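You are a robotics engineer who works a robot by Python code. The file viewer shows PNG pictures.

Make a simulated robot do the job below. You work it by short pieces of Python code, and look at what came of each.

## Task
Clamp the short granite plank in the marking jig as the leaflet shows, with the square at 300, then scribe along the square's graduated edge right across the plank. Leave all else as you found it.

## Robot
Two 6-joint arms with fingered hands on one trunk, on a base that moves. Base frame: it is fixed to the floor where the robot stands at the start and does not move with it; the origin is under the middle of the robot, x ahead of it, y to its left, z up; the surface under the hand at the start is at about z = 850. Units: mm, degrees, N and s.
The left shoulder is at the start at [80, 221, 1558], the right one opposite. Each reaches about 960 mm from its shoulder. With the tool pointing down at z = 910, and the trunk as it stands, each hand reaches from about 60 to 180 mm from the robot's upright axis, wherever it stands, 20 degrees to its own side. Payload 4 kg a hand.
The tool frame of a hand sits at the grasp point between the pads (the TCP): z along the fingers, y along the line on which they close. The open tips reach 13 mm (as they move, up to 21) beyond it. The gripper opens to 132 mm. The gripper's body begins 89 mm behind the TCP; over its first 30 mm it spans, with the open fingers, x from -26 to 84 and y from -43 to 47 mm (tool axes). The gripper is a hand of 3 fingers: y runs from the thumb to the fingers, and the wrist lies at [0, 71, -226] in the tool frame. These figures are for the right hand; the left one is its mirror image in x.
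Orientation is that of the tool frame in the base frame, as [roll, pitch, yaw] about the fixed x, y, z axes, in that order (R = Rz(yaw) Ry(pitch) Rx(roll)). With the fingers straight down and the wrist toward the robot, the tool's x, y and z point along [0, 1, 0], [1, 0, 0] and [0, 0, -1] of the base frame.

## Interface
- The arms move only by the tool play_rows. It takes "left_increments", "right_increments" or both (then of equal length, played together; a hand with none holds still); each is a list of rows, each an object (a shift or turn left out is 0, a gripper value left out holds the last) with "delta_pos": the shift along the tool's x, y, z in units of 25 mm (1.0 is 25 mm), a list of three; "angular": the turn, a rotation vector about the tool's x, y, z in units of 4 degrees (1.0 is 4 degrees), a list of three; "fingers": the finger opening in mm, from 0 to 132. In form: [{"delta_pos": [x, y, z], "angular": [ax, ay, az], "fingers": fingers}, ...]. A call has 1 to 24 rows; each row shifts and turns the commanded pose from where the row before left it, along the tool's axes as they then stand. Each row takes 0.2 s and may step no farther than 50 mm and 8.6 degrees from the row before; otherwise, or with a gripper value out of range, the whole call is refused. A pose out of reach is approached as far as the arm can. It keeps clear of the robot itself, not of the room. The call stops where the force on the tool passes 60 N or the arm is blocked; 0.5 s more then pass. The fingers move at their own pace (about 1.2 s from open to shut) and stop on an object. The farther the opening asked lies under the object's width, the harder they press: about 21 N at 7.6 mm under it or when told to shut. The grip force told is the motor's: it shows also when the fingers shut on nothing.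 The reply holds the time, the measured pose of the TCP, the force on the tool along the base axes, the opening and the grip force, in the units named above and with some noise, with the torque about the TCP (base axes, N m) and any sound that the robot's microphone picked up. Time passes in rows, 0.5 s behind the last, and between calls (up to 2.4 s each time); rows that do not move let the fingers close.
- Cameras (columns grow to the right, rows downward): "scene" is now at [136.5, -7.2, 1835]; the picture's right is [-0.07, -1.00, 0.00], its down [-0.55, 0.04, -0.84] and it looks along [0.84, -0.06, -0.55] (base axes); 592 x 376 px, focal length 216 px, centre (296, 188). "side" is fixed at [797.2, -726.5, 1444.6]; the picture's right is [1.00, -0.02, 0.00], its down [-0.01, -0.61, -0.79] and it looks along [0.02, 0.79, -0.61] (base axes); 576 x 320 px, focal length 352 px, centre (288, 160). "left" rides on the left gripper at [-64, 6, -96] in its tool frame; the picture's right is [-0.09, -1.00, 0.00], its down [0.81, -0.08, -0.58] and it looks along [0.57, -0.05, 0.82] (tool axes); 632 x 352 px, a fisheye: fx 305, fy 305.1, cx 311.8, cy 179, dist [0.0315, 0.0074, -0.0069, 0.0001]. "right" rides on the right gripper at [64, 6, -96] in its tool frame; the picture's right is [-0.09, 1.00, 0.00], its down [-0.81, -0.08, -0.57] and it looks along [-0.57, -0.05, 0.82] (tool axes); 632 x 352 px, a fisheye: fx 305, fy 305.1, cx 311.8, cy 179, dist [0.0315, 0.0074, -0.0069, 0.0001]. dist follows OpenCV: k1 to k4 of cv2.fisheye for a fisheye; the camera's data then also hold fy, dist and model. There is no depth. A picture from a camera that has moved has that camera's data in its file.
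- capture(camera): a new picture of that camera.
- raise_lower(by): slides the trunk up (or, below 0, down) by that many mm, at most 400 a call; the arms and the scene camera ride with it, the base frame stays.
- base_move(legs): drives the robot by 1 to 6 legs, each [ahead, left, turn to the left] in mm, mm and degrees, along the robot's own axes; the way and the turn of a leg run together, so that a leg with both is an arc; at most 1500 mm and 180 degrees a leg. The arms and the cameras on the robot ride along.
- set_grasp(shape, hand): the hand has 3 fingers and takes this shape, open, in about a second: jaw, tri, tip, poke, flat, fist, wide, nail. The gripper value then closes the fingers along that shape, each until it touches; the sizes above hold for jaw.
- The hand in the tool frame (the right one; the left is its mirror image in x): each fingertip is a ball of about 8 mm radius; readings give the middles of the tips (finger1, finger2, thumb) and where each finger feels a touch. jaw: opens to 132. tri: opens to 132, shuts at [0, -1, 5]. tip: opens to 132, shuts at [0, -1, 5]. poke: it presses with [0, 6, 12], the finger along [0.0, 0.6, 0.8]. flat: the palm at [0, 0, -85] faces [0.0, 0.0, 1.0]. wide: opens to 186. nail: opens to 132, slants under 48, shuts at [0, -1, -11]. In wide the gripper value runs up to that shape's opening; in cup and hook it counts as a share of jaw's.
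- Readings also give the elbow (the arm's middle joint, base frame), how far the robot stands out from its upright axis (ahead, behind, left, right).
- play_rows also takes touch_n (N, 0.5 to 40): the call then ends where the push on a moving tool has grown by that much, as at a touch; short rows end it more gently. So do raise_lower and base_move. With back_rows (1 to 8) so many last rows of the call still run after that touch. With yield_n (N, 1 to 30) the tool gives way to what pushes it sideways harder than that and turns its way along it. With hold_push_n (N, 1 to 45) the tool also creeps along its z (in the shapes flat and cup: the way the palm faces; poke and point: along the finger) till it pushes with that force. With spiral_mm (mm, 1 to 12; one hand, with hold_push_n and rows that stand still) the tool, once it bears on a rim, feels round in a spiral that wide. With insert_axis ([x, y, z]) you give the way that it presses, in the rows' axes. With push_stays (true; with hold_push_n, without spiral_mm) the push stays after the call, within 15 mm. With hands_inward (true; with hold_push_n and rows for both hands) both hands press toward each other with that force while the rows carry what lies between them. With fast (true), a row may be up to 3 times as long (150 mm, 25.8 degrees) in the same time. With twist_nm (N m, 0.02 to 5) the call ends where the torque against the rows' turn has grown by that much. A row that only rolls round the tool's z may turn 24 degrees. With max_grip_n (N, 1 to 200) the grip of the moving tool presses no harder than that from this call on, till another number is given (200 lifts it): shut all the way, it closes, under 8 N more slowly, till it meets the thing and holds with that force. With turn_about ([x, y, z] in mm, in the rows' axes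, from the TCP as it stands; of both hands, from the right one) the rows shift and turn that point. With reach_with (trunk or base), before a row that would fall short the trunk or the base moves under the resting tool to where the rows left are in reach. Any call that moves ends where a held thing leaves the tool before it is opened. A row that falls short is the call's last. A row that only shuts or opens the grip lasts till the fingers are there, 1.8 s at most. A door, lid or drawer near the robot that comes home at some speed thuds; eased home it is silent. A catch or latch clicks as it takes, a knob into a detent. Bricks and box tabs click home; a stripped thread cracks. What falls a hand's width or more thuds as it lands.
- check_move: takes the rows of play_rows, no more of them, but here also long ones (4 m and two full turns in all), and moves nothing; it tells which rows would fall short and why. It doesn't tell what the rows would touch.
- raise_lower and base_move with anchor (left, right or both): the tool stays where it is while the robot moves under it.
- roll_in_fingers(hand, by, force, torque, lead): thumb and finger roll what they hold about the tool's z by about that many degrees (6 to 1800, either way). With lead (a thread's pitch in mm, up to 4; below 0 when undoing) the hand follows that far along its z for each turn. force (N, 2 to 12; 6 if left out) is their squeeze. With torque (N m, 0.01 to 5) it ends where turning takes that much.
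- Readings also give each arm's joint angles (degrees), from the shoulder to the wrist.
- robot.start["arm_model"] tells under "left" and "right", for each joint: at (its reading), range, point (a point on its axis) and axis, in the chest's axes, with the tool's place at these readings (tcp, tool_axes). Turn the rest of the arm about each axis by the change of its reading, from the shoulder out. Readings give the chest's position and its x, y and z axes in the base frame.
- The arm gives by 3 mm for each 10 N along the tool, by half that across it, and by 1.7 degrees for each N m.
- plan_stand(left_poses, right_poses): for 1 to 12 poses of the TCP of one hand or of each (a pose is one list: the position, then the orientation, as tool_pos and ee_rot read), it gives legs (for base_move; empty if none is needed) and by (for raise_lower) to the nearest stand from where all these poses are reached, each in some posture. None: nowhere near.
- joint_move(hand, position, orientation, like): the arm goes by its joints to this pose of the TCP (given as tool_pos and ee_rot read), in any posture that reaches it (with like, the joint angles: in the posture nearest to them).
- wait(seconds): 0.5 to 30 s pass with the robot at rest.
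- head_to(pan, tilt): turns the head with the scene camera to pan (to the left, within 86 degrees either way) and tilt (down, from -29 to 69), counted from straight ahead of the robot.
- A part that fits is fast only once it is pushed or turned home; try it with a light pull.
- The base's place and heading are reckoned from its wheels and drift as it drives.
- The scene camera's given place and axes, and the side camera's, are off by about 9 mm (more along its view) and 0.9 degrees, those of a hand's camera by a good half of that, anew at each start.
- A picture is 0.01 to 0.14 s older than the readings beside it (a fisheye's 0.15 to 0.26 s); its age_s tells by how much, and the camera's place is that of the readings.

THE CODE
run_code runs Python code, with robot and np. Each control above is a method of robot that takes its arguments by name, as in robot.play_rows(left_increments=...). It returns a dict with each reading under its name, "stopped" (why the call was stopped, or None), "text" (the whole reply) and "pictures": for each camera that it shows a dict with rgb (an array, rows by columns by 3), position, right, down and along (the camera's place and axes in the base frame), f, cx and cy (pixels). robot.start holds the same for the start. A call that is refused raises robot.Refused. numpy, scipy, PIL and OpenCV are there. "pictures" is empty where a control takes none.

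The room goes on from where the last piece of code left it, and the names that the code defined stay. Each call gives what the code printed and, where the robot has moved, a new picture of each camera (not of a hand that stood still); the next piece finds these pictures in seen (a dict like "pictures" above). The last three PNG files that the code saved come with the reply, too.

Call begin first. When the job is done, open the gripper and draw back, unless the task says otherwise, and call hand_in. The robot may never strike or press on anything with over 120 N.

Request:
begin()

```text
The code runs in /workdir/runs/start0.
time_s: 0.0
left_tool_pos: [633.1, 137.5, 985.4]
left_ee_rot: [-179.8, 0.0, 90.0]
left_force: [0.0, -0.8, 0.6]
left_torque: [0.02, -0.02, 0.01]
left_grip_width: 132.3
left_grip_force: 0.1
left_shape: jaw
left_fingertips: [[-12.3, 74.3, 4.5], [11.6, 74.3, 5.4], [0.3, -74.9, 3.6]]
left_joint angles: [-7.6, 47.5, 0.0, 28.5, 5.4, -115.6, 8.2]
left_elbow: [381.0, 180.4, 1330.7]
right_tool_pos: [600.5, -221.8, 941.7]
right_ee_rot: [-180.0, -0.1, 90.0]
right_force: [-0.8, -0.2, -0.8]
right_torque: [-0.01, -0.03, 0.02]
right_grip_width: 131.8
right_grip_force: 0.0
right_shape: jaw
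right_fingertips: [[11.4, 74.1, 4.8], [-12.3, 74.0, 4.8], [0.2, -74.7, 3.6]]
right_joint angles: [0.0, 38.7, 0.0, 37.4, 0.0, -116.0, 0.0]
right_elbow: [342.7, -218.0, 1287.8]
trunk travel left (down, up): [-811.0, 29.0]
robot x, y, heading: [0.6, -1.1, -0.2]
stands out: [763.0, 290.0, 301.0, 293.0]
chest position: [5.9, -1.5, 1557.9]
chest axes: [[1.0, 0.0, -0.0037], [0.0, 1.0, 0.0002], [0.0037, -0.0002, 1.0]]
head pan, tilt: [-3.9, 32.9]
at 0 s; pictures: scene, right, left, side
```

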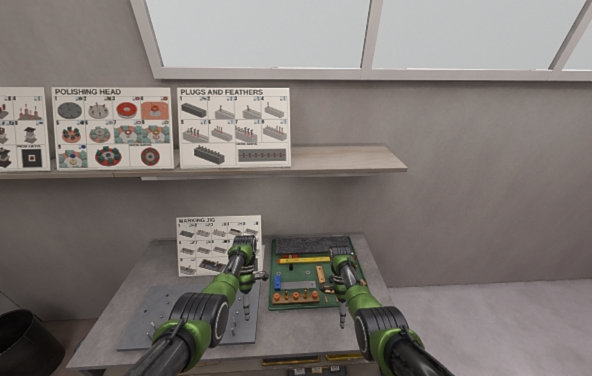

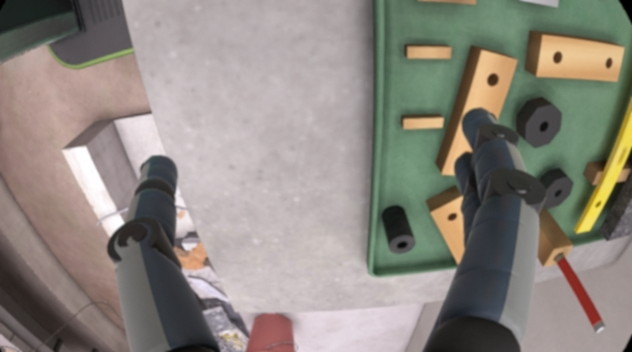

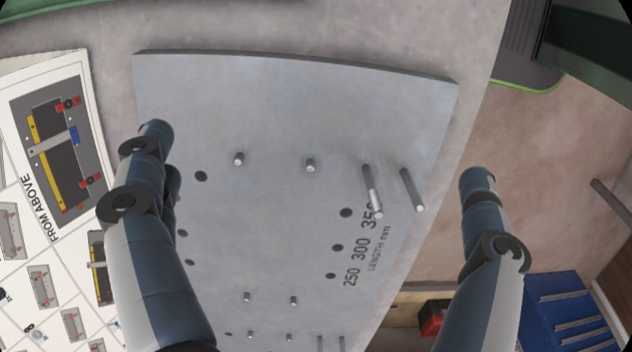

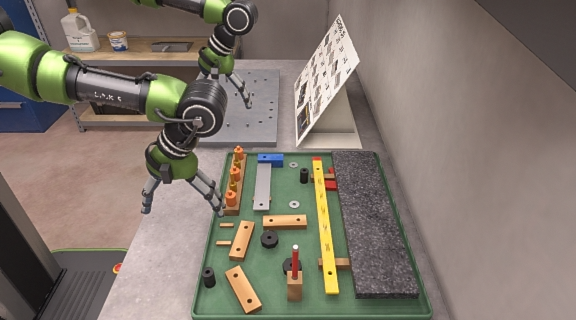

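```python
from PIL import Image
import cv2, os
print(robot.start.keys())
P=robot.start['pictures']
for k,v in P.items():
    print(k,{a:(b if a!='rgb' else b.shape) for a,b in v.items()})
def save(pic,name,box=None,s=3):
    im=Image.fromarray(pic['rgb'] if isinstance(pic,dict) else pic)
    if box: im=im.crop(box)
    im=im.resize((int(im.width*s),int(im.height*s)),Image.LANCZOS)
    im.save(name)
save(P['scene'],'a.png',(100,200,400,376),5)
save(P['side'],'b.png',(180,0,450,320),4)
print(robot.start['arm_model'])
print([m for m in dir(robot) if not m.startswith('_')])
```

```text
dict_keys(['stopped', 'text', 'time_s', 'left_tool_pos', 'left_ee_rot', 'left_force', 'left_torque', 'left_grip_width', 'left_grip_force', 'left_shape', 'left_fingertips', 'left_joint angles', 'left_elbow', 'right_tool_pos', 'right_ee_rot', 'right_force', 'right_torque', 'right_grip_width', 'right_grip_force', 'right_shape', 'right_fingertips', 'right_joint angles', 'right_elbow', 'trunk travel left (down, up)', 'robot x, y, heading', 'stands out', 'chest position', 'chest axes', 'head pan, tilt', 'pictures', 'arm_model'])
scene {'position': array([ 136.5,   -7.2, 1835. ]), 'right': array([-0.0676, -0.9977,  0.    ]), 'down': array([-0.5452,  0.037 , -0.8375]), 'along': array([ 0.8355, -0.0566, -0.5465]), 'f': 215.8, 'cx': 296.0, 'cy': 188.0, 'age_s': 0.088, 'rgb': (376, 592, 3)}
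right {'position': array([ 606.6, -157.8, 1039. ]), 'right': array([ 0.9957, -0.0929, -0.0028]), 'down': array([-0.0745, -0.8148,  0.575 ]), 'along': array([-0.0557, -0.5723, -0.8181]), 'f': 305.0, 'cx': 311.8, 'cy': 179.0, 'fy': 305.1, 'dist': array([ 0.0315,  0.0074, -0.0069,  0.0001]), 'model': 'fisheye', 'age_s': 0.238, 'rgb': (352, 632, 3)}
left {'position': array([ 641.1,   73. , 1081.9]), 'right': array([-0.9956, -0.0934,  0.0015]), 'down': array([-0.0755,  0.8135,  0.5766]), 'along': array([-0.055,  0.574, -0.817]), 'f': 305.0, 'cx': 311.8, 'cy': 179.0, 'fy': 305.1, 'dist': array([ 0.0315,  0.0074, -0.0069,  0.0001]), 'model': 'fisheye', 'age_s': 0.202, 'rgb': (352, 632, 3)}
side {'position': array([ 797.2, -726.5, 1444.6]), 'right': array([ 0.9997, -0.0228,  0.    ]), 'down': array([-0.0138, -0.607 , -0.7946]), 'along': array([ 0.0181,  0.7944, -0.6072]), 'f': 351.8, 'cx': 288.0, 'cy': 160.0, 'age_s': 0.096, 'rgb': (320, 576, 3)}
{'left': {'at': [-7.62, 47.53, 0.0, 28.53, 5.4, -115.58, 8.2], 'range': [[-107.0, 107.0], [-66.0, 124.0], [0.0, 0.0], [2.0, 147.0], [-164.0, 164.0], [-115.0, 115.0], [-172.0, 172.0]], 'point': [[73.8, 221.2, 104.0], [74.2, 221.2, 0.4], [156.7, 210.2, -75.3], [374.6, 181.1, -223.7], [471.0, 168.2, -286.6], [694.9, 138.2, -341.7], [650.3, 138.2, -395.6]], 'axis': [[-0.0037, 0.0002, 1.0], [-0.1327, -0.9912, -0.0003], [0.0, 0.0, 0.0], [-0.1327, -0.9912, -0.0003], [-0.9629, 0.1288, 0.2373], [-0.1099, -0.9897, 0.0912], [0.6382, 0.0001, 0.7699]], 'slides': [False, False, False, False, False, False, False], 'tcp': [625.6, 138.2, -567.8], 'tool_axes': [[0.0001, 1.0, -0.0002], [1.0, -0.0001, 0.006], [0.006, -0.0002, -1.0]]}, 'right': {'at': [0.0, 38.7, 0.0, 37.42, 0.0, -115.98, 0.0], 'range': [[-107.0, 107.0], [-66.0, 124.0], [0.0, 0.0], [2.0, 147.0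], [-164.0, 164.0], [-115.0, 115.0], [-172.0, 172.0]], 'point': [[73.8, -220.4, 104.1], [74.2, -220.5, 0.5], [144.8, -220.5, -87.1], [339.3, -220.5, -267.4], [436.7, -220.6, -330.2], [662.6, -220.6, -385.1], [618.0, -220.6, -439.0]], 'axis': [[0.0037, -0.0002, -1.0], [-0.0001, -1.0, 0.0002], [0.0, 0.0, 0.0], [-0.0001, -1.0, 0.0002], [0.9717, -0.0001, -0.2361], [-0.0001, -1.0, 0.0003], [-0.638, -0.0002, -0.7701]], 'slides': [False, False, False, False, False, False, False], 'tcp': [593.4, -220.7, -611.1], 'tool_axes': [[0.0, 1.0, -0.0003], [1.0, 0.0, 0.0063], [0.0063, -0.0003, -1.0]]}}
['Refused', 'start']
at 0 s; pictures: a.png, b.png
```

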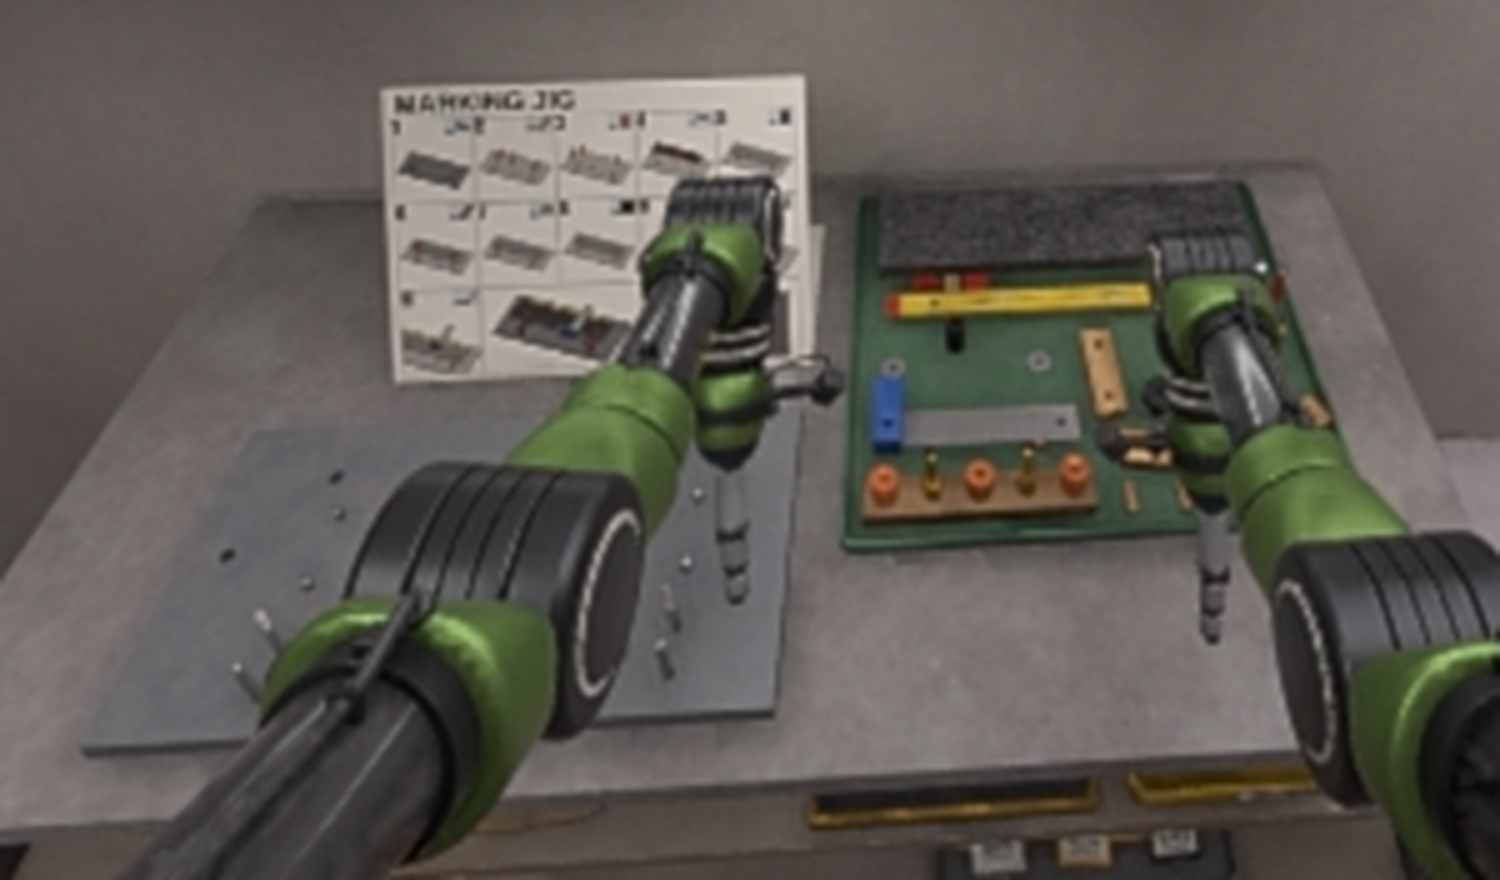

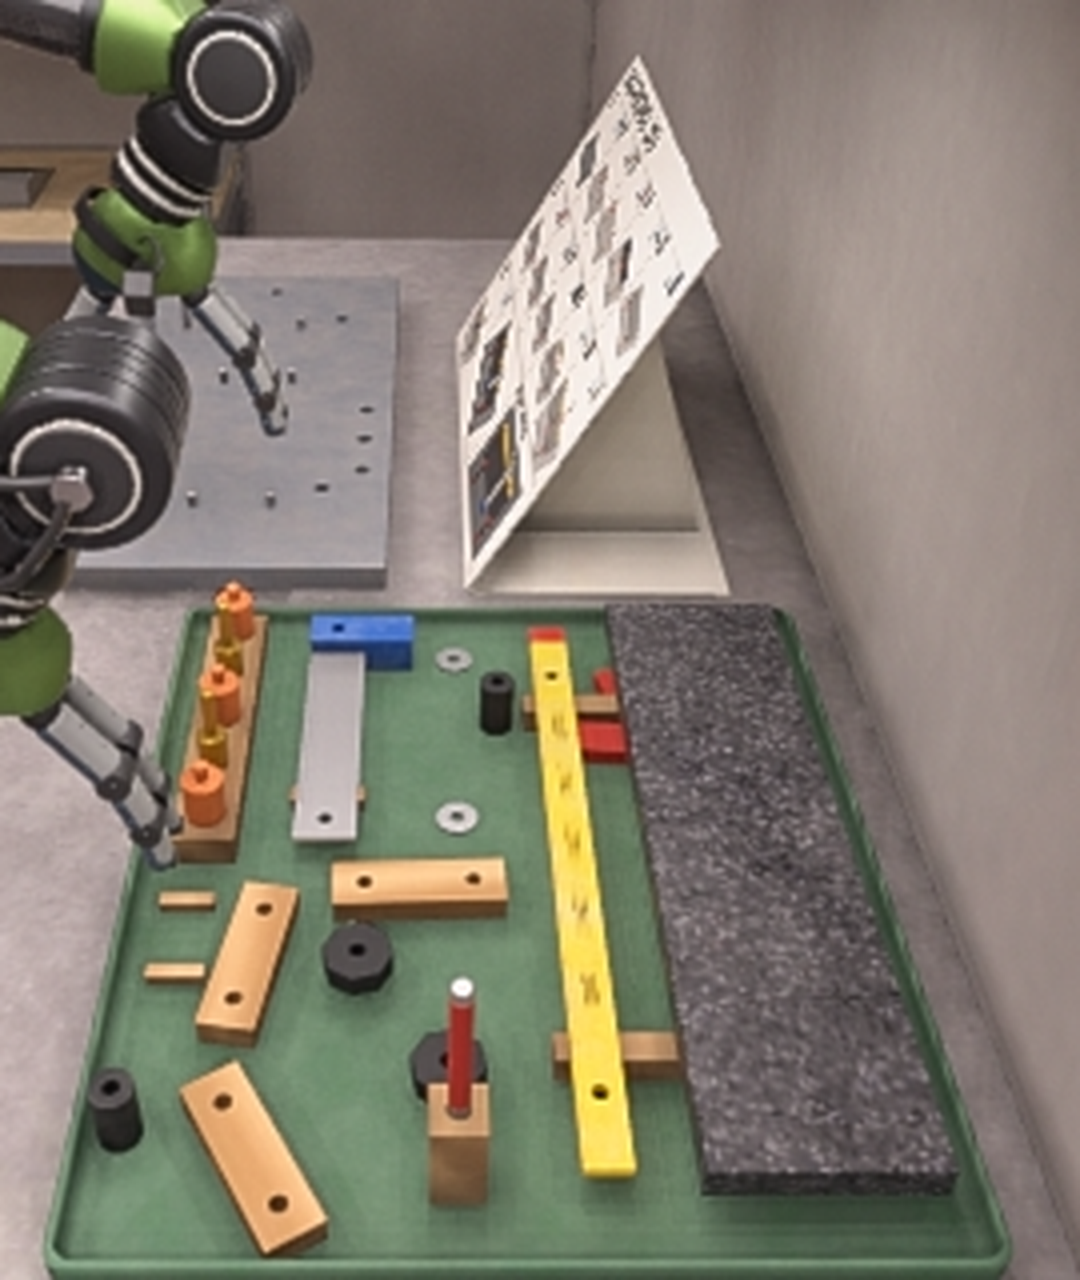

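```python
from scipy.spatial.transform import Rotation as Rot
import time
np.set_printoptions(precision=1,suppress=True)
def ray(pic,u,v):
    if pic.get('model')=='fisheye':
        K=np.array([[pic['f'],0,pic['cx']],[0,pic['fy'],pic['cy']],[0,0,1]])
        xd=(u-pic['cx'])/pic['f']; yd=(v-pic['cy'])/pic['fy']
        td=np.hypot(xd,yd); k=pic['dist']; t=td
        for i in range(20):
            t=t-(t*(1+k[0]*t**2+k[1]*t**4+k[2]*t**6+k[3]*t**8)-td)/(1+3*k[0]*t**2+5*k[1]*t**4+7*k[2]*t**6+9*k[3]*t**8)
        s=np.sin(t)/max(td,1e-9)
        d=xd*s*pic['right']+yd*s*pic['down']+np.cos(t)*pic['along']
    else:
        d=(u-pic['cx'])/pic['f']*pic['right']+(v-pic['cy'])/pic['f']*pic['down']+pic['along']
    return np.array(pic['position'],float),d/np.linalg.norm(d)
def onz(pic,u,v,z):
    o,d=ray(pic,u,v); return o+d*(z-o[2])/d[2]
def proj(pic,P):
    P=np.asarray(P,float); D=P-pic['position']
    x=D@pic['right'];y=D@pic['down'];z=D@pic['along']
    if pic.get('model')=='fisheye':
        r=np.hypot(x,y); t=np.arctan2(r,z);k=pic['dist']
        td=t*(1+k[0]*t**2+k[1]*t**4+k[2]*t**6+k[3]*t**8)
        s=td/np.maximum(r,1e-9)
        return np.stack([pic['cx']+pic['f']*x*s,pic['cy']+pic['fy']*y*s],-1)
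    return np.stack([pic['cx']+pic['f']*x/z,pic['cy']+pic['f']*y/z],-1)
def tri(obs):
    A=np.zeros((3,3));b=np.zeros(3)
    for pic,u,v in obs:
        o,d=ray(pic,u,v);M=np.eye(3)-np.outer(d,d);A+=M;b+=M@o
    X=np.linalg.solve(A,b)
    return X,[np.round(proj(p,X)-[u,v],1) for p,u,v in obs]
sc=P['scene'];sd=P['side']
S=lambda x,y:(100+x/5,200+y/5)
D=lambda x,y:(180+x/4,y/4)
print('leaf BR',onz(sd,*D(467,590),850))
print('leaf TR',tri([(sc,*S(806,76)),(sd,*D(720,245))]))
print('leaf TL',tri([(sc,*S(381,88)),(sd,*D(638,57))]))
print('leaf BL',tri([(sc,*S(394,384)),(sd,*D(456,335))]))
for n,p in dict(plateFL=(250,432),plateNL=(82,748),plateNR=(775,710),trayNL=(845,548),trayFL=(862,195),trayFR=(1245,182),tabNL=(0,830),tabN=(1200,760),tabFL=(258,200),tabFR=(1310,162)).items():
    print(n,onz(sc,*S(*p),855))
for n,p in dict(plateFR=(385,570),plateFL=(398,280),trayNL=(190,610),trayFL=(790,610),trayFR=(1010,1260),trayNR=(48,1260),plk1=(605,605),plk2=(775,605),plk3=(958,1172),plk4=(702,1180)).items():
    print(n,onz(sd,*D(*p),865))
```

```text
leaf BR [841.8 110.9 850. ]
leaf TR (array([ 996.7,  113.1, 1110.6]), [array([0.1, 0.5]), array([ 0.6, -0.8])])
leaf TL (array([1006.2,  541. , 1109.7]), [array([0.1, 0.8]), array([ 0.7, -0.9])])
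leaf BL (array([851.1, 545.4, 848.6]), [array([0.1, 0.5]), array([ 0.4, -0.4])])
plateFL [804.3 663.4 855. ]
plateNL [540.2 662.  855. ]
plateNR [529.9 129.3 855. ]
trayNL [653.   78.5 855. ]
trayFL [1076.5   73.4  855. ]
trayFR [1066.2 -398.7  855. ]
tabNL [490.7 689.9 855. ]
tabN [ 474.  -199.3  855. ]
tabFL [1117.9  804.7  855. ]
tabFR [1094.5 -490.   855. ]
plateFR [782.3 116.2 865. ]
plateFL [793.6 637.  865. ]
trayNL [646.4  70.1 865. ]
trayFL [1065.    60.6  865. ]
trayFR [1053.1 -413.1  865. ]
trayNR [ 639.3 -403.7  865. ]
plk1 [936.7  69.4 865. ]
plk2 [1055.8   66.7  865. ]
plk3 [1044.1 -371.2  865. ]
plk4 [ 927.2 -372.5  865. ]
at 0 s; pictures: none, as the robot has not moved
```

```python
from scipy.optimize import least_squares
AM=robot.start['arm_model']
st=robot.start
def upd(r):
    global st
    st=r; return r
def eul(e): return Rot.from_euler('xyz',e,degrees=True).as_matrix()
def toeul(R): return Rot.from_matrix(R).as_euler('xyz',degrees=True)
def pose(h): return np.array(st[h+'_tool_pos'],float),eul(st[h+'_ee_rot'])
def Rd(yaw): return eul([180,0,yaw])   # fingers down; tool x along yaw
def rotv(ax,deg): 
    ax=np.array(ax,float); return Rot.from_rotvec(ax/np.linalg.norm(ax)*np.radians(deg)).as_matrix()
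def rod(a,t):
    K=np.array([[0,-a[2],a[1]],[a[2],0,-a[0]],[-a[1],a[0],0]]);return np.eye(3)+np.sin(t)*K+(1-np.cos(t))*K@K
def fk(h,q,chest=None,pts=False):
    m=AM[h];R=np.eye(3);t=np.zeros(3);out=[]
    for i in range(7):
        p=np.array(m['point'][i]); out.append(R@p+t)
        if i==2: continue
        a=np.array(m['axis'][i]);a=a/np.linalg.norm(a)
        Ri=rod(a,np.radians(q[i]-m['at'][i]));ti=p-Ri@p
        t=R@ti+t;R=R@Ri
    p=R@np.array(m['tcp'])+t;Rt=R@np.array(m['tool_axes']).T
    cp,ca=chest if chest is not None else (np.array(st['chest position']),np.array(st['chest axes']).T)
    if pts: return [cp+ca@x for x in out]+[cp+ca@p]
    return cp+ca@p,ca@Rt
IDX=[0,1,3,4,5,6]
def ik(h,p,R,q0=None,chest=None):
    if q0 is None:q0=st[h+'_joint angles']
    rg=np.array(AM[h]['range'])[IDX]
    x0=np.clip(np.array(q0,float)[IDX],rg[:,0]+.01,rg[:,1]-.01)
    def full(x):
        q=np.zeros(7);q[IDX]=x;return q
    def f(x):
        pp,RR=fk(h,full(x),chest)
        return np.r_[pp-p,Rot.from_matrix(RR@R.T).as_rotvec()*300]
    s=least_squares(f,x0,bounds=(rg[:,0],rg[:,1]),max_nfev=60)
    return full(s.x),np.linalg.norm(s.fun)
def mkrows(p0,R0,wps,step=30,astep=6,fingers=None):
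    rows=[];p=p0.copy();R=R0.copy()
    for (p1,R1) in wps:
        p1=np.array(p1,float)
        if R1 is None:R1=R
        w=Rot.from_matrix(R.T@R1).as_rotvec()
        n=max(1,int(np.ceil(max(np.linalg.norm(p1-p)/step,np.degrees(np.linalg.norm(w))/astep)-1e-6)))
        dp=(p1-p)/n;dR=Rot.from_rotvec(w/n).as_matrix()
        for i in range(n):
            row=dict(delta_pos=[float(x) for x in R.T@dp/25],angular=[float(x) for x in np.degrees(w/n)/4])
            if fingers is not None: row['fingers']=float(fingers)
            rows.append(row);p=p+dp;R=R@dR
    return rows
def brief(h):
    return f"{h}: t={st['time_s']} pos={st[h+'_tool_pos']} rot={st[h+'_ee_rot']} F={st[h+'_force']} T={st[h+'_torque']} w={st[h+'_grip_width']} gf={st[h+'_grip_force']} q={st[h+'_joint angles']} stop={st['stopped']}"
def play(h,rows,**kw):
    for i in range(0,len(rows),24):
        r=upd(robot.play_rows(**{h+'_increments':rows[i:i+24]},**kw))
        if r['stopped']: break
    return r
def go(h,p,R=None,step=30,astep=6,fingers=None,v=True,**kw):
    p0,R0=pose(h)
    r=play(h,mkrows(p0,R0,[(p,R)],step,astep,fingers),**kw)
    if v: print(brief(h))
    return r
def chk(h,wps):
    p0,R0=pose(h)
    r=robot.check_move(**{h+'_increments':mkrows(p0,R0,wps,1e4,170)})
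    return r['text']
def cap(c):
    r=robot.capture(camera=c); return r['pictures'][c]
for h in('left','right'):
    print(fk(h,st[h+'_joint angles'])[0],st[h+'_tool_pos'])
for yaw in range(-180,180,30):
    for h,p in (('left',[700,300,950]),('right',[800,-150,900])):
        best=[]
        for q0 in ([0,40,0,40,0,-100,0],[0,40,0,40,60,-80,90],[0,40,0,40,-60,-80,-90],[0,40,0,40,0,-40,170],[0,40,0,40,0,-40,-170],[0,40,0,40,150,40,0],[0,40,0,40,-150,40,0]):
            q,e=ik(h,np.array(p),Rd(yaw),q0)
            if e<2 and not any(np.abs(q-b).max()<2 for b in best):best.append(q)
        print(yaw,h,best)
```

```text
[628.9 137.1 987.4] [633.1, 137.5, 985.4]
[ 596.8 -222.1  944.5] [600.5, -221.8, 941.7]
-180 left []
-180 right []
-150 left [array([ 13.6,  43.5,   0. ,  29.5,  42.2, -66.6,  91.1]), array([  13.6,   43.5,    0. ,   29.4, -137.8,   66.5,  -88.9])]
-150 right []
-120 left [array([ 11.7,  33.5,   0. ,  47.5,  32.1, -53.6, 125.3]), array([  11.7,   33.5,    0. ,   47.6, -147.9,   53.6,  -54.7])]
-120 right []
-90 left [array([  8.3,  29.8,   0. ,  53.7,   7.7, -44.1, 168.1])]
-90 right []
-60 left [array([   4.6,   31.1,    0. ,   51.7,  -21.9,  -47.7, -144.9]), array([  4.6,  31.1,   0. ,  51.7, 158.1,  47.7,  35.1])]
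-60 right []
-30 left [array([   1.9,   37.4,    0. ,   40.7,  -38.8,  -60.7, -107.6]), array([  1.9,  37.5,   0. ,  40.6, 141.2,  60.7,  72.4])]
-30 right []
0 left []
0 right []
30 left []
30 right []
60 left []
60 right []
90 left []
90 right []
120 left []
120 right []
150 left []
150 right []
at 0 s; pictures: none, as the robot has not moved
```

```python
SEEDS=([0,40,0,40,0,-100,0],[0,40,0,40,60,-80,90],[0,40,0,40,-60,-80,-90],[0,40,0,40,0,-40,170],[0,40,0,40,0,-40,-170],[0,40,0,40,150,40,0],[0,40,0,40,-150,40,0])
def sols(h,p,R,chest=None,seeds=SEEDS):
    best=[]
    for q0 in seeds:
        q,e=ik(h,np.array(p,float),R,q0,chest)
        if e<2 and not any(np.abs(q-b).max()<2 for b in best):best.append(q)
    return best
t0=time.time()
for dz in(-150,-300):
  ch=(np.array([5.9,0,1558+dz]),np.eye(3))
  for x in (500,650,800,900):
    s=''
    for yaw in range(-180,180,30):
        b=sols('right',[x,-150,880],Rd(yaw),ch,SEEDS[:5])
        s+=f' {yaw}:'+('%d/%d'%(b[0][3],b[0][5]) if b else '-')
    print(dz,x,s)
print(time.time()-t0)
for pan,n in((60,'a.png'),(-60,'b.png')):
    r=upd(robot.head_to(pan=pan,tilt=35)); save(cap('scene'),n,None,2)
r=upd(robot.head_to(pan=0,tilt=50))
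```

```text
-150 500  -180:96/-114 -150:102/-96 -120:108/-79 -90:111/-69 -60:110/-71 -30:106/-85 0:100/-103 30:- 60:- 90:- 120:- 150:-
-150 650  -180:59/-101 -150:70/-86 -120:79/-71 -90:82/-62 -60:81/-66 -30:75/-78 0:65/-94 30:52/-108 60:- 90:- 120:- 150:46/-114
-150 800  -180:- -150:- -120:- -90:18/-35 -60:- -30:- 0:- 30:- 60:- 90:- 120:- 150:-
-150 900  -180:- -150:- -120:- -90:- -60:- -30:- 0:- 30:- 60:- 90:- 120:- 150:-
-300 500  -180:- -150:118/-114 -120:124/-102 -90:127/-95 -60:126/-96 -30:122/-106 0:- 30:- 60:- 90:- 120:- 150:-
-300 650  -180:- -150:87/-103 -120:94/-91 -90:- -60:97/-87 -30:91/-97 0:82/-111 30:- 60:- 90:- 120:- 150:-
-300 800  -180:- -150:28/-79 -120:48/-71 -90:- -60:52/-68 -30:38/-77 0:- 30:- 60:- 90:- 120:- 150:-
-300 900  -180:- -150:- -120:- -90:- -60:- -30:- 0:- 30:- 60:- 90:- 120:- 150:-
53.871713161468506
at 6 s; pictures: scene, side, a.png, b.png
```

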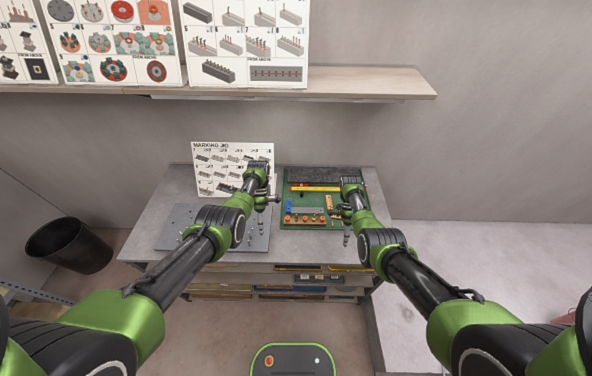

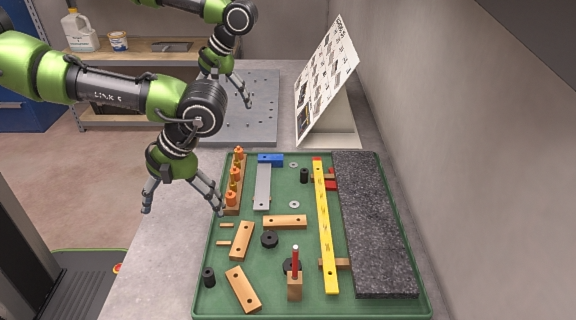

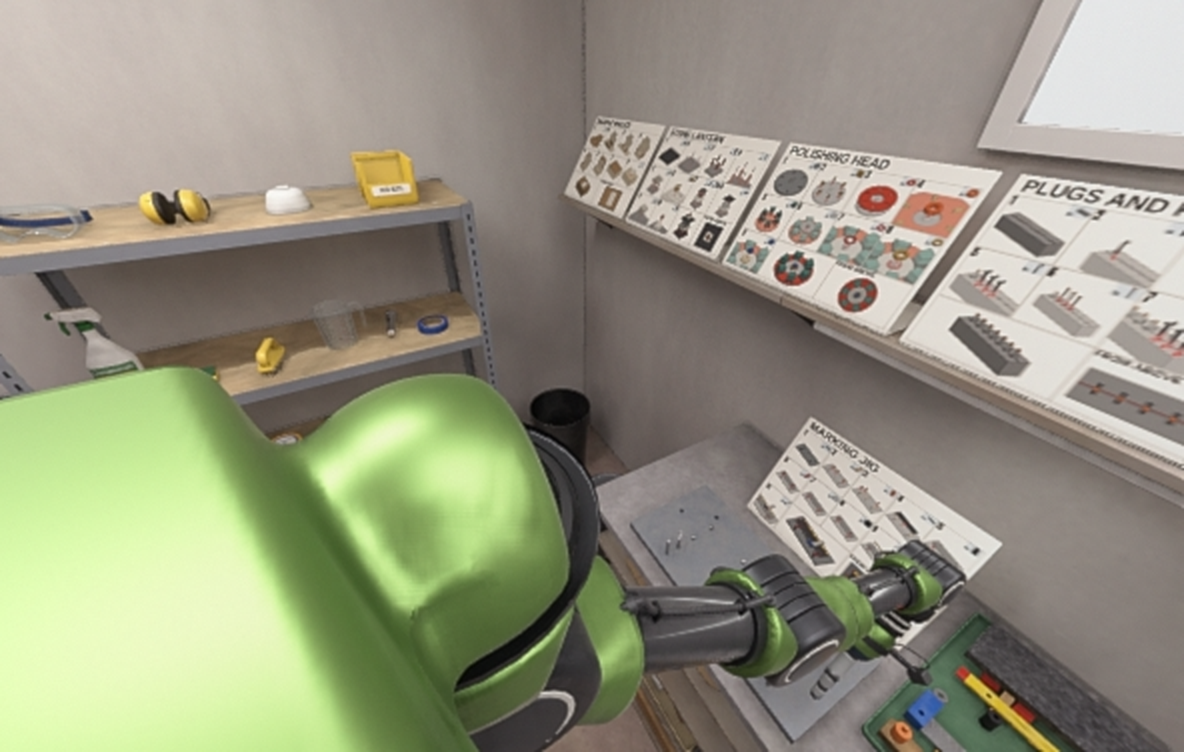

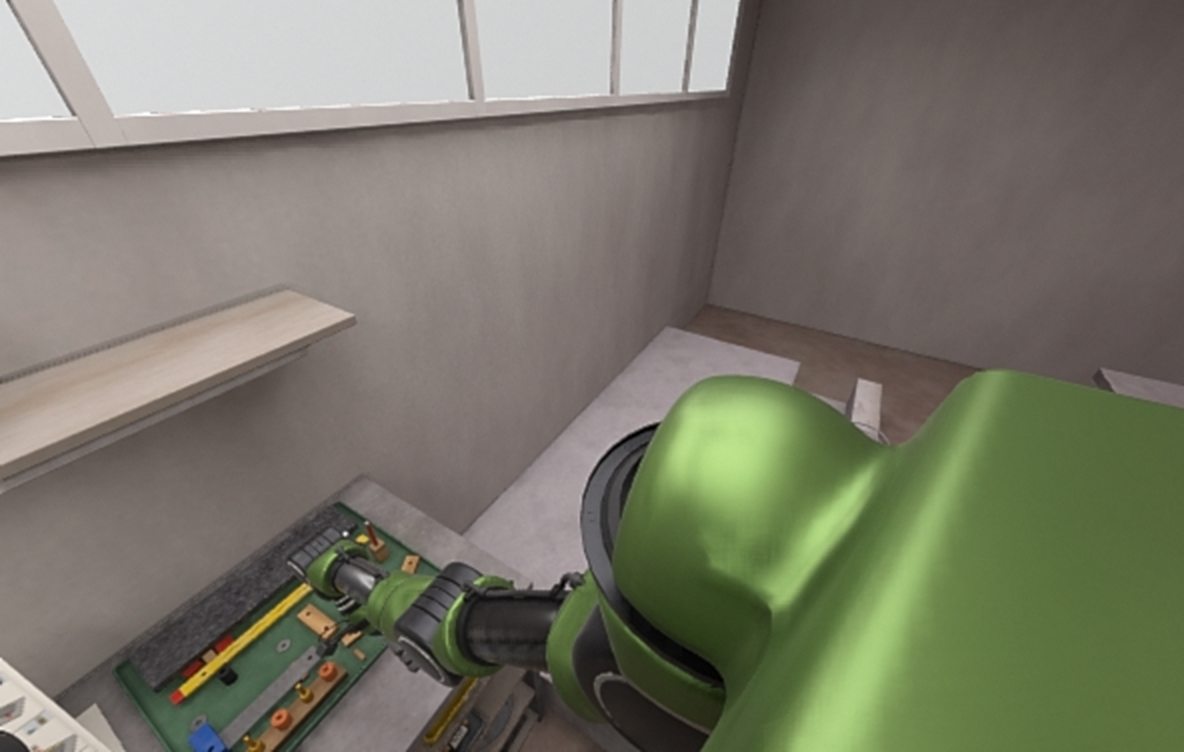

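```python
sc2=seen['scene']
for z in (200,250,300): print('base front',z,onz(sc2,293,342,z))
print('table edge',onz(sc2,293,263,850),onz(sc2,120,259,850),onz(sc2,385,268,850))
print('leg foot',onz(sc2,358,305,0),onz(sc2,375,345,0))
for z in (1350,1400,1450): print('shelf',z,onz(sc2,436,96,z),onz(sc2,416,68,z))
save(sc2,'a.png',(100,200,450,376),4)
_M={h:(np.array(AM[h]['point'])[IDX],np.array([np.array(a)/np.linalg.norm(a) for a in np.array(AM[h]['axis'])[IDX]]),np.array(AM[h]['at'])[IDX],np.array(AM[h]['tcp']),np.array(AM[h]['tool_axes']).T,np.array(AM[h]['range'])[IDX]) for h in AM}
def _fkj(h,x):
    Pn,Ax,at,tcp,TA,rg=_M[h];R=np.eye(3);t=np.zeros(3);ps=[];as_=[]
    for i in range(6):
        ps.append(R@Pn[i]+t);as_.append(R@Ax[i])
        Ri=rod(Ax[i],np.radians(x[i]-at[i]));t=R@(Pn[i]-Ri@Pn[i])+t;R=R@Ri
    p=R@tcp+t;ps=np.array(ps);as_=np.array(as_)
    J=np.r_[np.cross(as_,p-ps).T,as_.T*300]
    return p,R@TA,J
def ik(h,p,R,q0=None,chest=None):
    if q0 is None:q0=st[h+'_joint angles']
    cp,ca=chest if chest is not None else (np.array(st['chest position']),np.array(st['chest axes']).T)
    p=ca.T@(np.array(p,float)-cp)-np.array([4,0,-2.5]);R=ca.T@R;rg=_M[h][5]
    x=np.array(q0,float)[IDX];last=1e9
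    for it in range(40):
        pp,RR,J=_fkj(h,x)
        e=np.r_[p-pp,cv2.Rodrigues(R@RR.T)[0].ravel()*300];n=np.linalg.norm(e)
        if n<0.3 or abs(last-n)<0.01:break
        last=n
        d=np.degrees(J.T@np.linalg.solve(J@J.T+100*np.eye(6),e));d*=min(1,30/np.abs(d).max())
        x=np.clip(x+d,rg[:,0],rg[:,1])
    q=np.zeros(7);q[IDX]=x
    return q,n
t0=time.time()
for dz in(-50,-150,-250):
  ch=(np.array([5.9,0,1558+dz]),np.eye(3))
  for x in (350,450,550,650,750,800):
    s=''
    for yaw in range(-180,180,30):
        b=sols('right',[x,-150,880],Rd(yaw),ch,SEEDS[:5])
        s+=f' {yaw}:'+('%d/%d'%(b[0][3],b[0][5]) if b else '-')
    print(dz,x,s)
print(time.time()-t0)
```

```text
base front 200 [240.7  18.1 200. ]
base front 250 [237.1  17.6 250. ]
base front 300 [233.4  17.  300. ]
table edge [481.3  13.1 850. ] [499.7 797.  850. ] [ 459.  -392.7  850. ]
leg foot [ 482.2 -465.4    0. ] [ 238.8 -536.1    0. ]
shelf 1350 [1012.3 -597.7 1350. ] [1301.1 -615.2 1350. ]
shelf 1400 [ 914.9 -532.4 1400. ] [1172.2 -547.9 1400. ]
shelf 1450 [ 817.5 -467.1 1450. ] [1043.2 -480.7 1450. ]
-50 350  -180:104/-109 -150:108/-90 -120:112/-69 -90:114/-51 -60:114/-51 -30:112/-69 0:108/-90 30:104/-109 60:- 90:- 120:- 150:-
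-50 450  -180:90/-104 -150:96/-86 -120:101/-67 -90:103/-53 -60:103/-55 -30:100/-72 0:94/-91 30:88/-109 60:- 90:- 120:- 150:-
-50 550  -180:70/-98 -150:78/-81 -120:85/-63 -90:88/-52 -60:87/-55 -30:82/-71 0:75/-89 30:66/-105 60:- 90:- 120:- 150:61/-112
-50 650  -180:34/-86 -150:52/-72 -120:62/-56 -90:66/-46 -60:65/-50 -30:57/-65 0:44/-80 30:12/-85 60:- 90:- 120:- 150:-
-50 750  -180:- -150:- -120:- -90:15/-25 -60:- -30:- 0:- 30:- 60:- 90:- 120:- 150:-
-50 800  -180:- -150:- -120:- -90:- -60:- -30:- 0:- 30:- 60:- 90:- 120:- 150:-
-150 350  -180:- -150:124/-103 -120:129/-83 -90:131/-67 -60:131/-67 -30:128/-83 0:124/-103 30:- 60:- 90:- 120:- 150:-
-150 450  -180:- -150:111/-99 -120:116/-81 -90:119/-69 -60:119/-72 -30:115/-86 0:110/-104 30:- 60:- 90:- 120:- 150:-
-150 550  -180:87/-111 -150:94/-94 -120:101/-78 -90:104/-68 -60:103/-71 -30:98/-84 0:91/-101 30:- 60:- 90:- 120:- 150:-
-150 650  -180:61/-102 -150:72/-87 -120:80/-72 -90:84/-63 -60:82/-66 -30:76/-79 0:66/-95 30:54/-109 60:- 90:- 120:- 150:48/-115
-150 750  -180:- -150:31/-71 -120:49/-60 -90:55/-52 -60:52/-56 -30:40/-67 0:- 30:- 60:- 90:- 120:- 150:-
-150 800  -180:- -150:- -120:- -90:26/-39 -60:13/-39 -30:- 0:- 30:- 60:- 90:- 120:- 150:-
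-250 350  -180:- -150:- -120:142/-99 -90:145/-86 -60:145/-86 -30:142/-99 0:- 30:- 60:- 90:- 120:- 150:-
-250 450  -180:- -150:123/-112 -120:128/-97 -90:131/-87 -60:131/-89 -30:127/-100 0:- 30:- 60:- 90:- 120:- 150:-
-250 550  -180:- -150:106/-106 -120:112/-92 -90:115/-85 -60:114/-87 -30:109/-98 0:102/-113 30:- 60:- 90:- 120:- 150:-
-250 650  -180:74/-114 -150:84/-98 -120:91/-85 -90:- -60:94/-81 -30:88/-92 0:79/-106 30:- 60:- 90:- 120:- 150:-
-250 750  -180:32/-98 -150:53/-86 -120:64/-74 -90:- -60:67/-71 -30:58/-81 0:42/-94 30:- 60:- 90:- 120:- 150:-
-250 800  -180:- -150:12/-70 -120:44/-65 -90:- -60:48/-62 -30:32/-71 0:- 30:- 60:- 90:- 120:- 150:-
17.16739320755005
at 6 s; pictures: a.png
```

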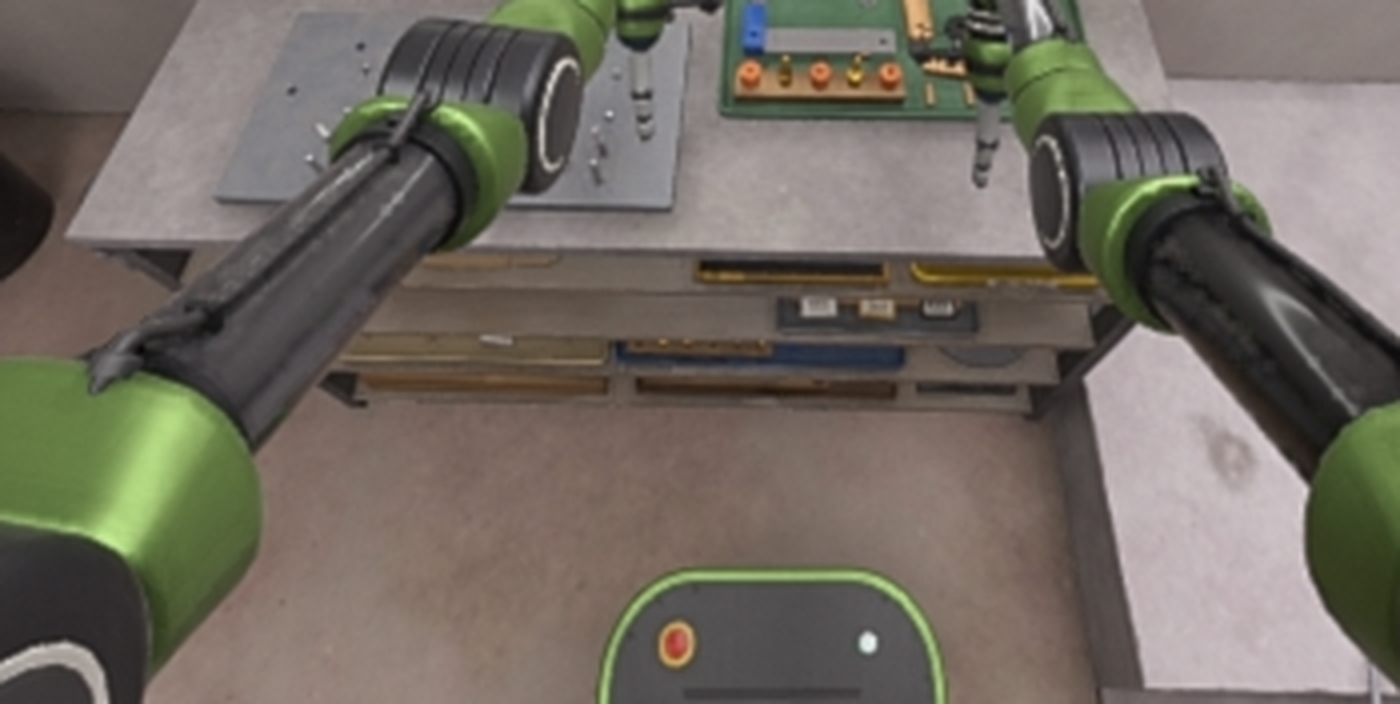

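```python
def sim(h,wps,p0=None,R0=None,q0=None,chest=None,v=True):
    if p0 is None:p0,R0=pose(h)
    q=np.array(q0 if q0 is not None else st[h+'_joint angles']);p=np.array(p0,float);R=R0;worst=0
    for p1,R1 in wps:
        p1=np.array(p1,float)
        if R1 is None:R1=R
        w=Rot.from_matrix(R.T@R1).as_rotvec()
        n=max(1,int(np.ceil(max(np.linalg.norm(p1-p)/50,np.degrees(np.linalg.norm(w))/12))))
        ws=0
        for i in range(1,n+1):
            q,e=ik(h,p+(p1-p)*i/n,R@Rot.from_rotvec(w*i/n).as_matrix(),q,chest);ws=max(ws,e)
        if v:print(p1,'err %.1f'%ws,q)
        worst=max(worst,ws);p=p1;R=R1
    return worst,q
wl=[([620,200,1000],Rd(45)),([560,250,1080],Rd(0)),([540,280,1130],Rd(-20))]
wr=[([600,-230,985],Rd(135)),([560,-250,1080],Rd(180)),([540,-260,1130],Rd(200))]
sim('left',wl);sim('right',wr)
print(chk('left',wl));print(chk('right',wr))
```

```text
[ 620.  200. 1000.] err 39.7 [  -6.8   35.6    0.    53.   -27.  -115.   -45. ]
[ 560.  250. 1080.] err 29.5 [  -4.9   17.2    0.    95.5  -43.1 -110.2 -101.6]
[ 540.  280. 1130.] err 0.0 [  -0.8   13.6    0.   109.7  -38.8 -104.1 -125.5]
[ 600. -230.  985.] err 33.0 [  -4.3   31.1    0.    58.1  -28.5 -115.   -47.9]
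[ 560. -250. 1080.] err 22.3 [  -5.1   17.3    0.    95.4  -43.1 -110.4 -101.4]
[ 540. -260. 1130.] err 0.0 [  -3.8   13.7    0.   109.5  -39.8 -105.6 -123.5]
left hand would fall short: row 1, 2, 3 (row 1: joint 5 at its end (1 is at the shoulder); short by 61.0 mm and 42.0 degrees; another posture of the arm reaches the last pose; with reach_with the robot looks for a place from which the rows are in reach)
left fingertips at the last pose, as now bent (base frame): [[500.0, 216.0, 1126.0], [523.0, 207.0, 1126.0], [562.0, 351.0, 1127.0]]
right hand would fall short: row 1, 2, 3 (row 1: joint 5 at its end (1 is at the shoulder); short by 43.0 mm and 44.0 degrees; another posture of the arm reaches the last pose; with reach_with the robot looks for a place from which the rows are in reach)
right fingertips at the last pose, as now bent (base frame): [[502.0, -194.0, 1127.0], [524.0, -185.0, 1127.0], [564.0, -329.0, 1128.0]]
at 6 s; pictures: scene, side
```

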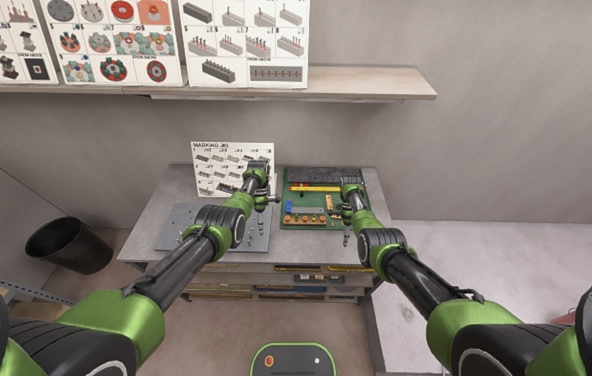

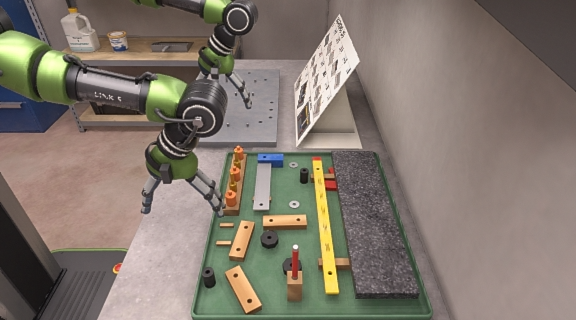

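```python
def Rt(yaw,tilt,az=0):
    # fingers lean 'tilt' degrees toward azimuth az
    a=np.radians(az); return rotv([np.sin(a),-np.cos(a),0],tilt)@Rd(yaw)
def path(h,wps,step=30,astep=6,fingers=None,v=True,**kw):
    p0,R0=pose(h)
    r=play(h,mkrows(p0,R0,wps,step,astep,fingers),**kw)
    if v: print(brief(h))
    return r
wl=[([690,160,1040],Rt(90,25)),([690,250,1080],Rt(45,28)),([650,280,1100],Rt(0,24))]
wr=[([680,-220,1020],Rt(90,25)),([680,-230,1070],Rt(135,28)),([650,-240,1100],Rt(180,24))]
a=sim('left',wl)[0];b=sim('right',wr)[0]
print(chk('left',wl));print(chk('right',wr))
if a<3 and b<3:
    path('left',wl);path('right',wr)
```

```text
[ 690.  160. 1040.] err 23.8 [  -5.9   32.6    0.    66.2    1.7 -113.7    6.4]
[ 690.  250. 1080.] err 0.0 [  -2.1   27.4    0.    79.5  -28.5 -108.3  -44.8]
[ 650.  280. 1100.] err 0.0 [ -1.3  16.8   0.   96.2 -40.5 -90.  -88.5]
[ 680. -220. 1020.] err 13.8 [  -0.2   30.     0.    67.1    0.1 -112.1    0.2]
[ 680. -230. 1070.] err 0.0 [  -4.5   25.7    0.    80.5  -28.4 -108.8  -42.3]
[ 650. -240. 1100.] err 0.0 [ -6.3  17.2   0.   95.6 -42.4 -92.9 -84.8]
left hand would fall short: row 1, 2, 3 (row 1: joint 5 at its end (1 is at the shoulder); short by 79.0 mm and 24.0 degrees; another posture of the arm reaches the last pose; with reach_with the robot looks for a place from which the rows are in reach)
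left fingertips at the last pose, as now bent (base frame): [[638.0, 207.0, 1092.0], [660.0, 207.0, 1102.0], [649.0, 356.0, 1098.0]]
right hand would fall short: row 1, 2 (row 1: joint 5 at its end (1 is at the shoulder); short by 108.0 mm and 24.0 degrees; another posture of the arm reaches the last pose; with reach_with the robot looks for a place from which the rows are in reach)
right fingertips at the last pose, as now bent (base frame): [[639.0, -165.0, 1093.0], [661.0, -165.0, 1102.0], [650.0, -314.0, 1099.0]]
at 6 s; pictures: scene, side
```

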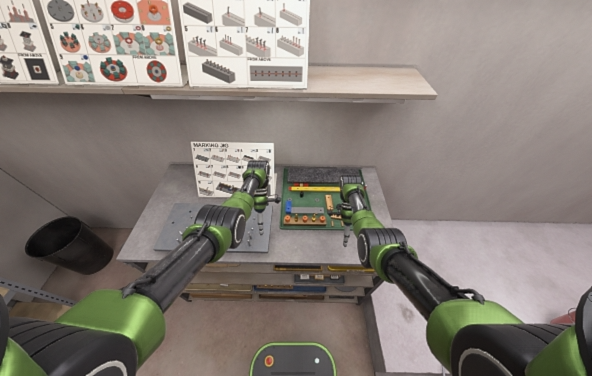

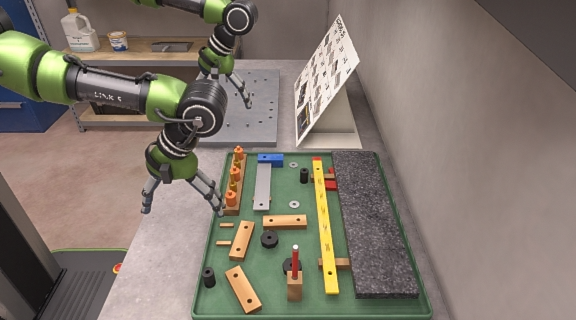

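```python
def jw(h,q1,end=None,n=None):
    q0=np.array(st[h+'_joint angles']);q1=np.array(q1,float)
    p0,R0=pose(h);pf,Rf=fk(h,q0);dp0=p0-pf;dr0=Rot.from_matrix(R0@Rf.T).as_rotvec()
    if end is not None:
        pf,Rf=fk(h,q1);dp1=np.array(end[0],float)-pf;dr1=Rot.from_matrix(end[1]@Rf.T).as_rotvec()
    else: dp1,dr1=dp0,dr0
    n=n or max(2,int(np.abs(q1-q0).max()/10)+1);W=[]
    for i in range(1,n+1):
        s=i/n;p,R=fk(h,q0+(q1-q0)*s)
        W.append((p+dp0*(1-s)+dp1*s,Rot.from_rotvec(dr0*(1-s)+dr1*s).as_matrix()@R))
    return W
wl=jw('left',[-1.3,16.8,0,96.2,-40.5,-90,-88.5],([650,280,1100],Rt(0,24)))
wr=jw('right',[-6.3,17.2,0,95.6,-42.4,-92.9,-84.8],([650,-240,1100],Rt(180,24)))
print([w[0] for w in wl]);print([w[0] for w in wr])
print(chk('left',wl));print(chk('right',wr))
```

```text
[array([654.4, 144.4, 984.2]), array([671.8, 152.5, 987.1]), array([684.8, 161.9, 993.5]), array([ 693.1,  172.7, 1002.8]), array([ 696.7,  185.2, 1014.4]), array([ 695.7,  199.7, 1028. ]), array([ 690.3,  216.4, 1043.2]), array([ 680.8,  235.4, 1060.1]), array([ 667.4,  256.6, 1078.9]), array([ 650.,  280., 1100.])]
[array([ 622. , -219.6,  947.8]), array([ 640. , -217.5,  958.1]), array([ 653.7, -215.7,  971.8]), array([ 663.1, -214.9,  988.3]), array([ 668.2, -215.4, 1007. ]), array([ 669.2, -217.9, 1027.6]), array([ 666.4, -222.7, 1049.9]), array([ 659.9, -230. , 1074. ]), array([ 650., -240., 1100.])]
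every row is in reach
left fingertips at the last pose, as now bent (base frame): [[638.0, 207.0, 1092.0], [660.0, 207.0, 1102.0], [648.0, 356.0, 1098.0]]
every row is in reach
right fingertips at the last pose, as now bent (base frame): [[639.0, -165.0, 1093.0], [661.0, -165.0, 1102.0], [650.0, -314.0, 1099.0]]
at 6 s; pictures: scene, side
```

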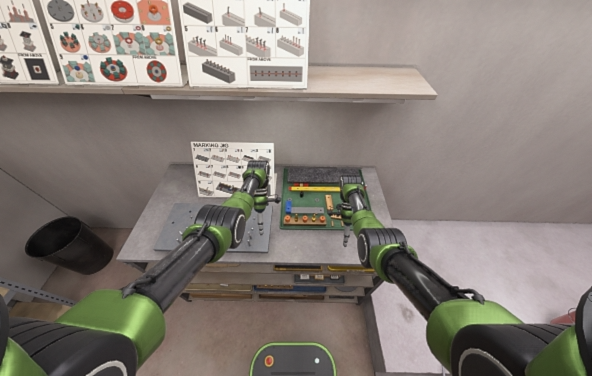

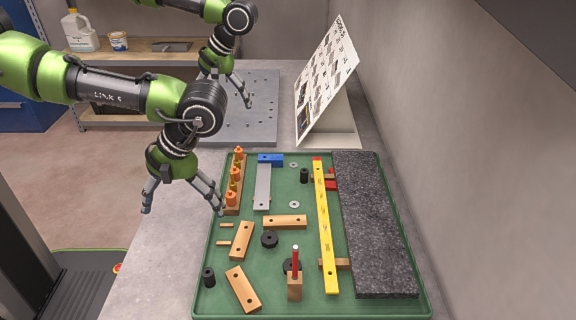

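```python
path('left',wl);path('right',wr);print(st['text'])
```

```text
left: t=11.0 pos=[645.6, 281.9, 1102.8] rot=[180.0, -24.2, 0.2] F=[0.1, 0.5, -0.3] T=[0.0, 0.01, 0.02] w=132.3 gf=0.1 q=[-1.5, 16.2, 0.0, 97.3, -40.7, -90.3, -88.2] stop=None
right: t=15.7 pos=[648.4, -238.2, 1100.6] rot=[179.8, 23.9, 179.7] F=[-0.2, -0.6, 0.2] T=[0.0, 0.01, 0.06] w=131.8 gf=0.1 q=[-6.5, 17.2, 0.0, 95.5, -42.4, -93.1, -84.5] stop=None
time_s: 15.7
left_tool_pos: [645.6, 281.8, 1102.9]
left_ee_rot: [180.0, -24.2, 0.3]
left_force: [-0.3, 0.3, 0.3]
left_torque: [-0.01, -0.01, 0.02]
left_grip_width: 132.3
left_grip_force: 0.2
left_shape: jaw
left_fingertips: [[-12.3, 74.3, 4.5], [11.6, 74.3, 5.4], [0.3, -74.9, 3.6]]
left_joint angles: [-1.5, 16.2, 0.0, 97.2, -40.7, -90.3, -88.2]
left_elbow: [220.0, 217.1, 1209.4]
right_tool_pos: [648.4, -238.2, 1100.6]
right_ee_rot: [179.8, 23.9, 179.7]
right_force: [-0.2, -0.6, 0.2]
right_torque: [0.0, 0.01, 0.06]
right_grip_width: 131.8
right_grip_force: 0.1
right_shape: jaw
right_fingertips: [[11.4, 74.1, 4.8], [-12.3, 74.0, 4.8], [0.2, -74.7, 3.6]]
right_joint angles: [-6.5, 17.2, 0.0, 95.5, -42.4, -93.1, -84.5]
right_elbow: [225.3, -203.4, 1211.3]
right joints allow a turn about the tool's z of: [40.0, -80.0]
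trunk travel left (down, up): [-811.0, 29.0]
robot x, y, heading: [0.6, -1.1, -0.2]
stands out: [673.0, 290.0, 367.0, 324.0]
chest position: [4.0, 0.1, 1558.4]
chest axes: [[1.0, 0.0, -0.0027], [0.0, 1.0, -0.0001], [0.0027, 0.0001, 1.0]]
head pan, tilt: [0.0, 50.0]
at 16 s; pictures: scene, right, left, side
```

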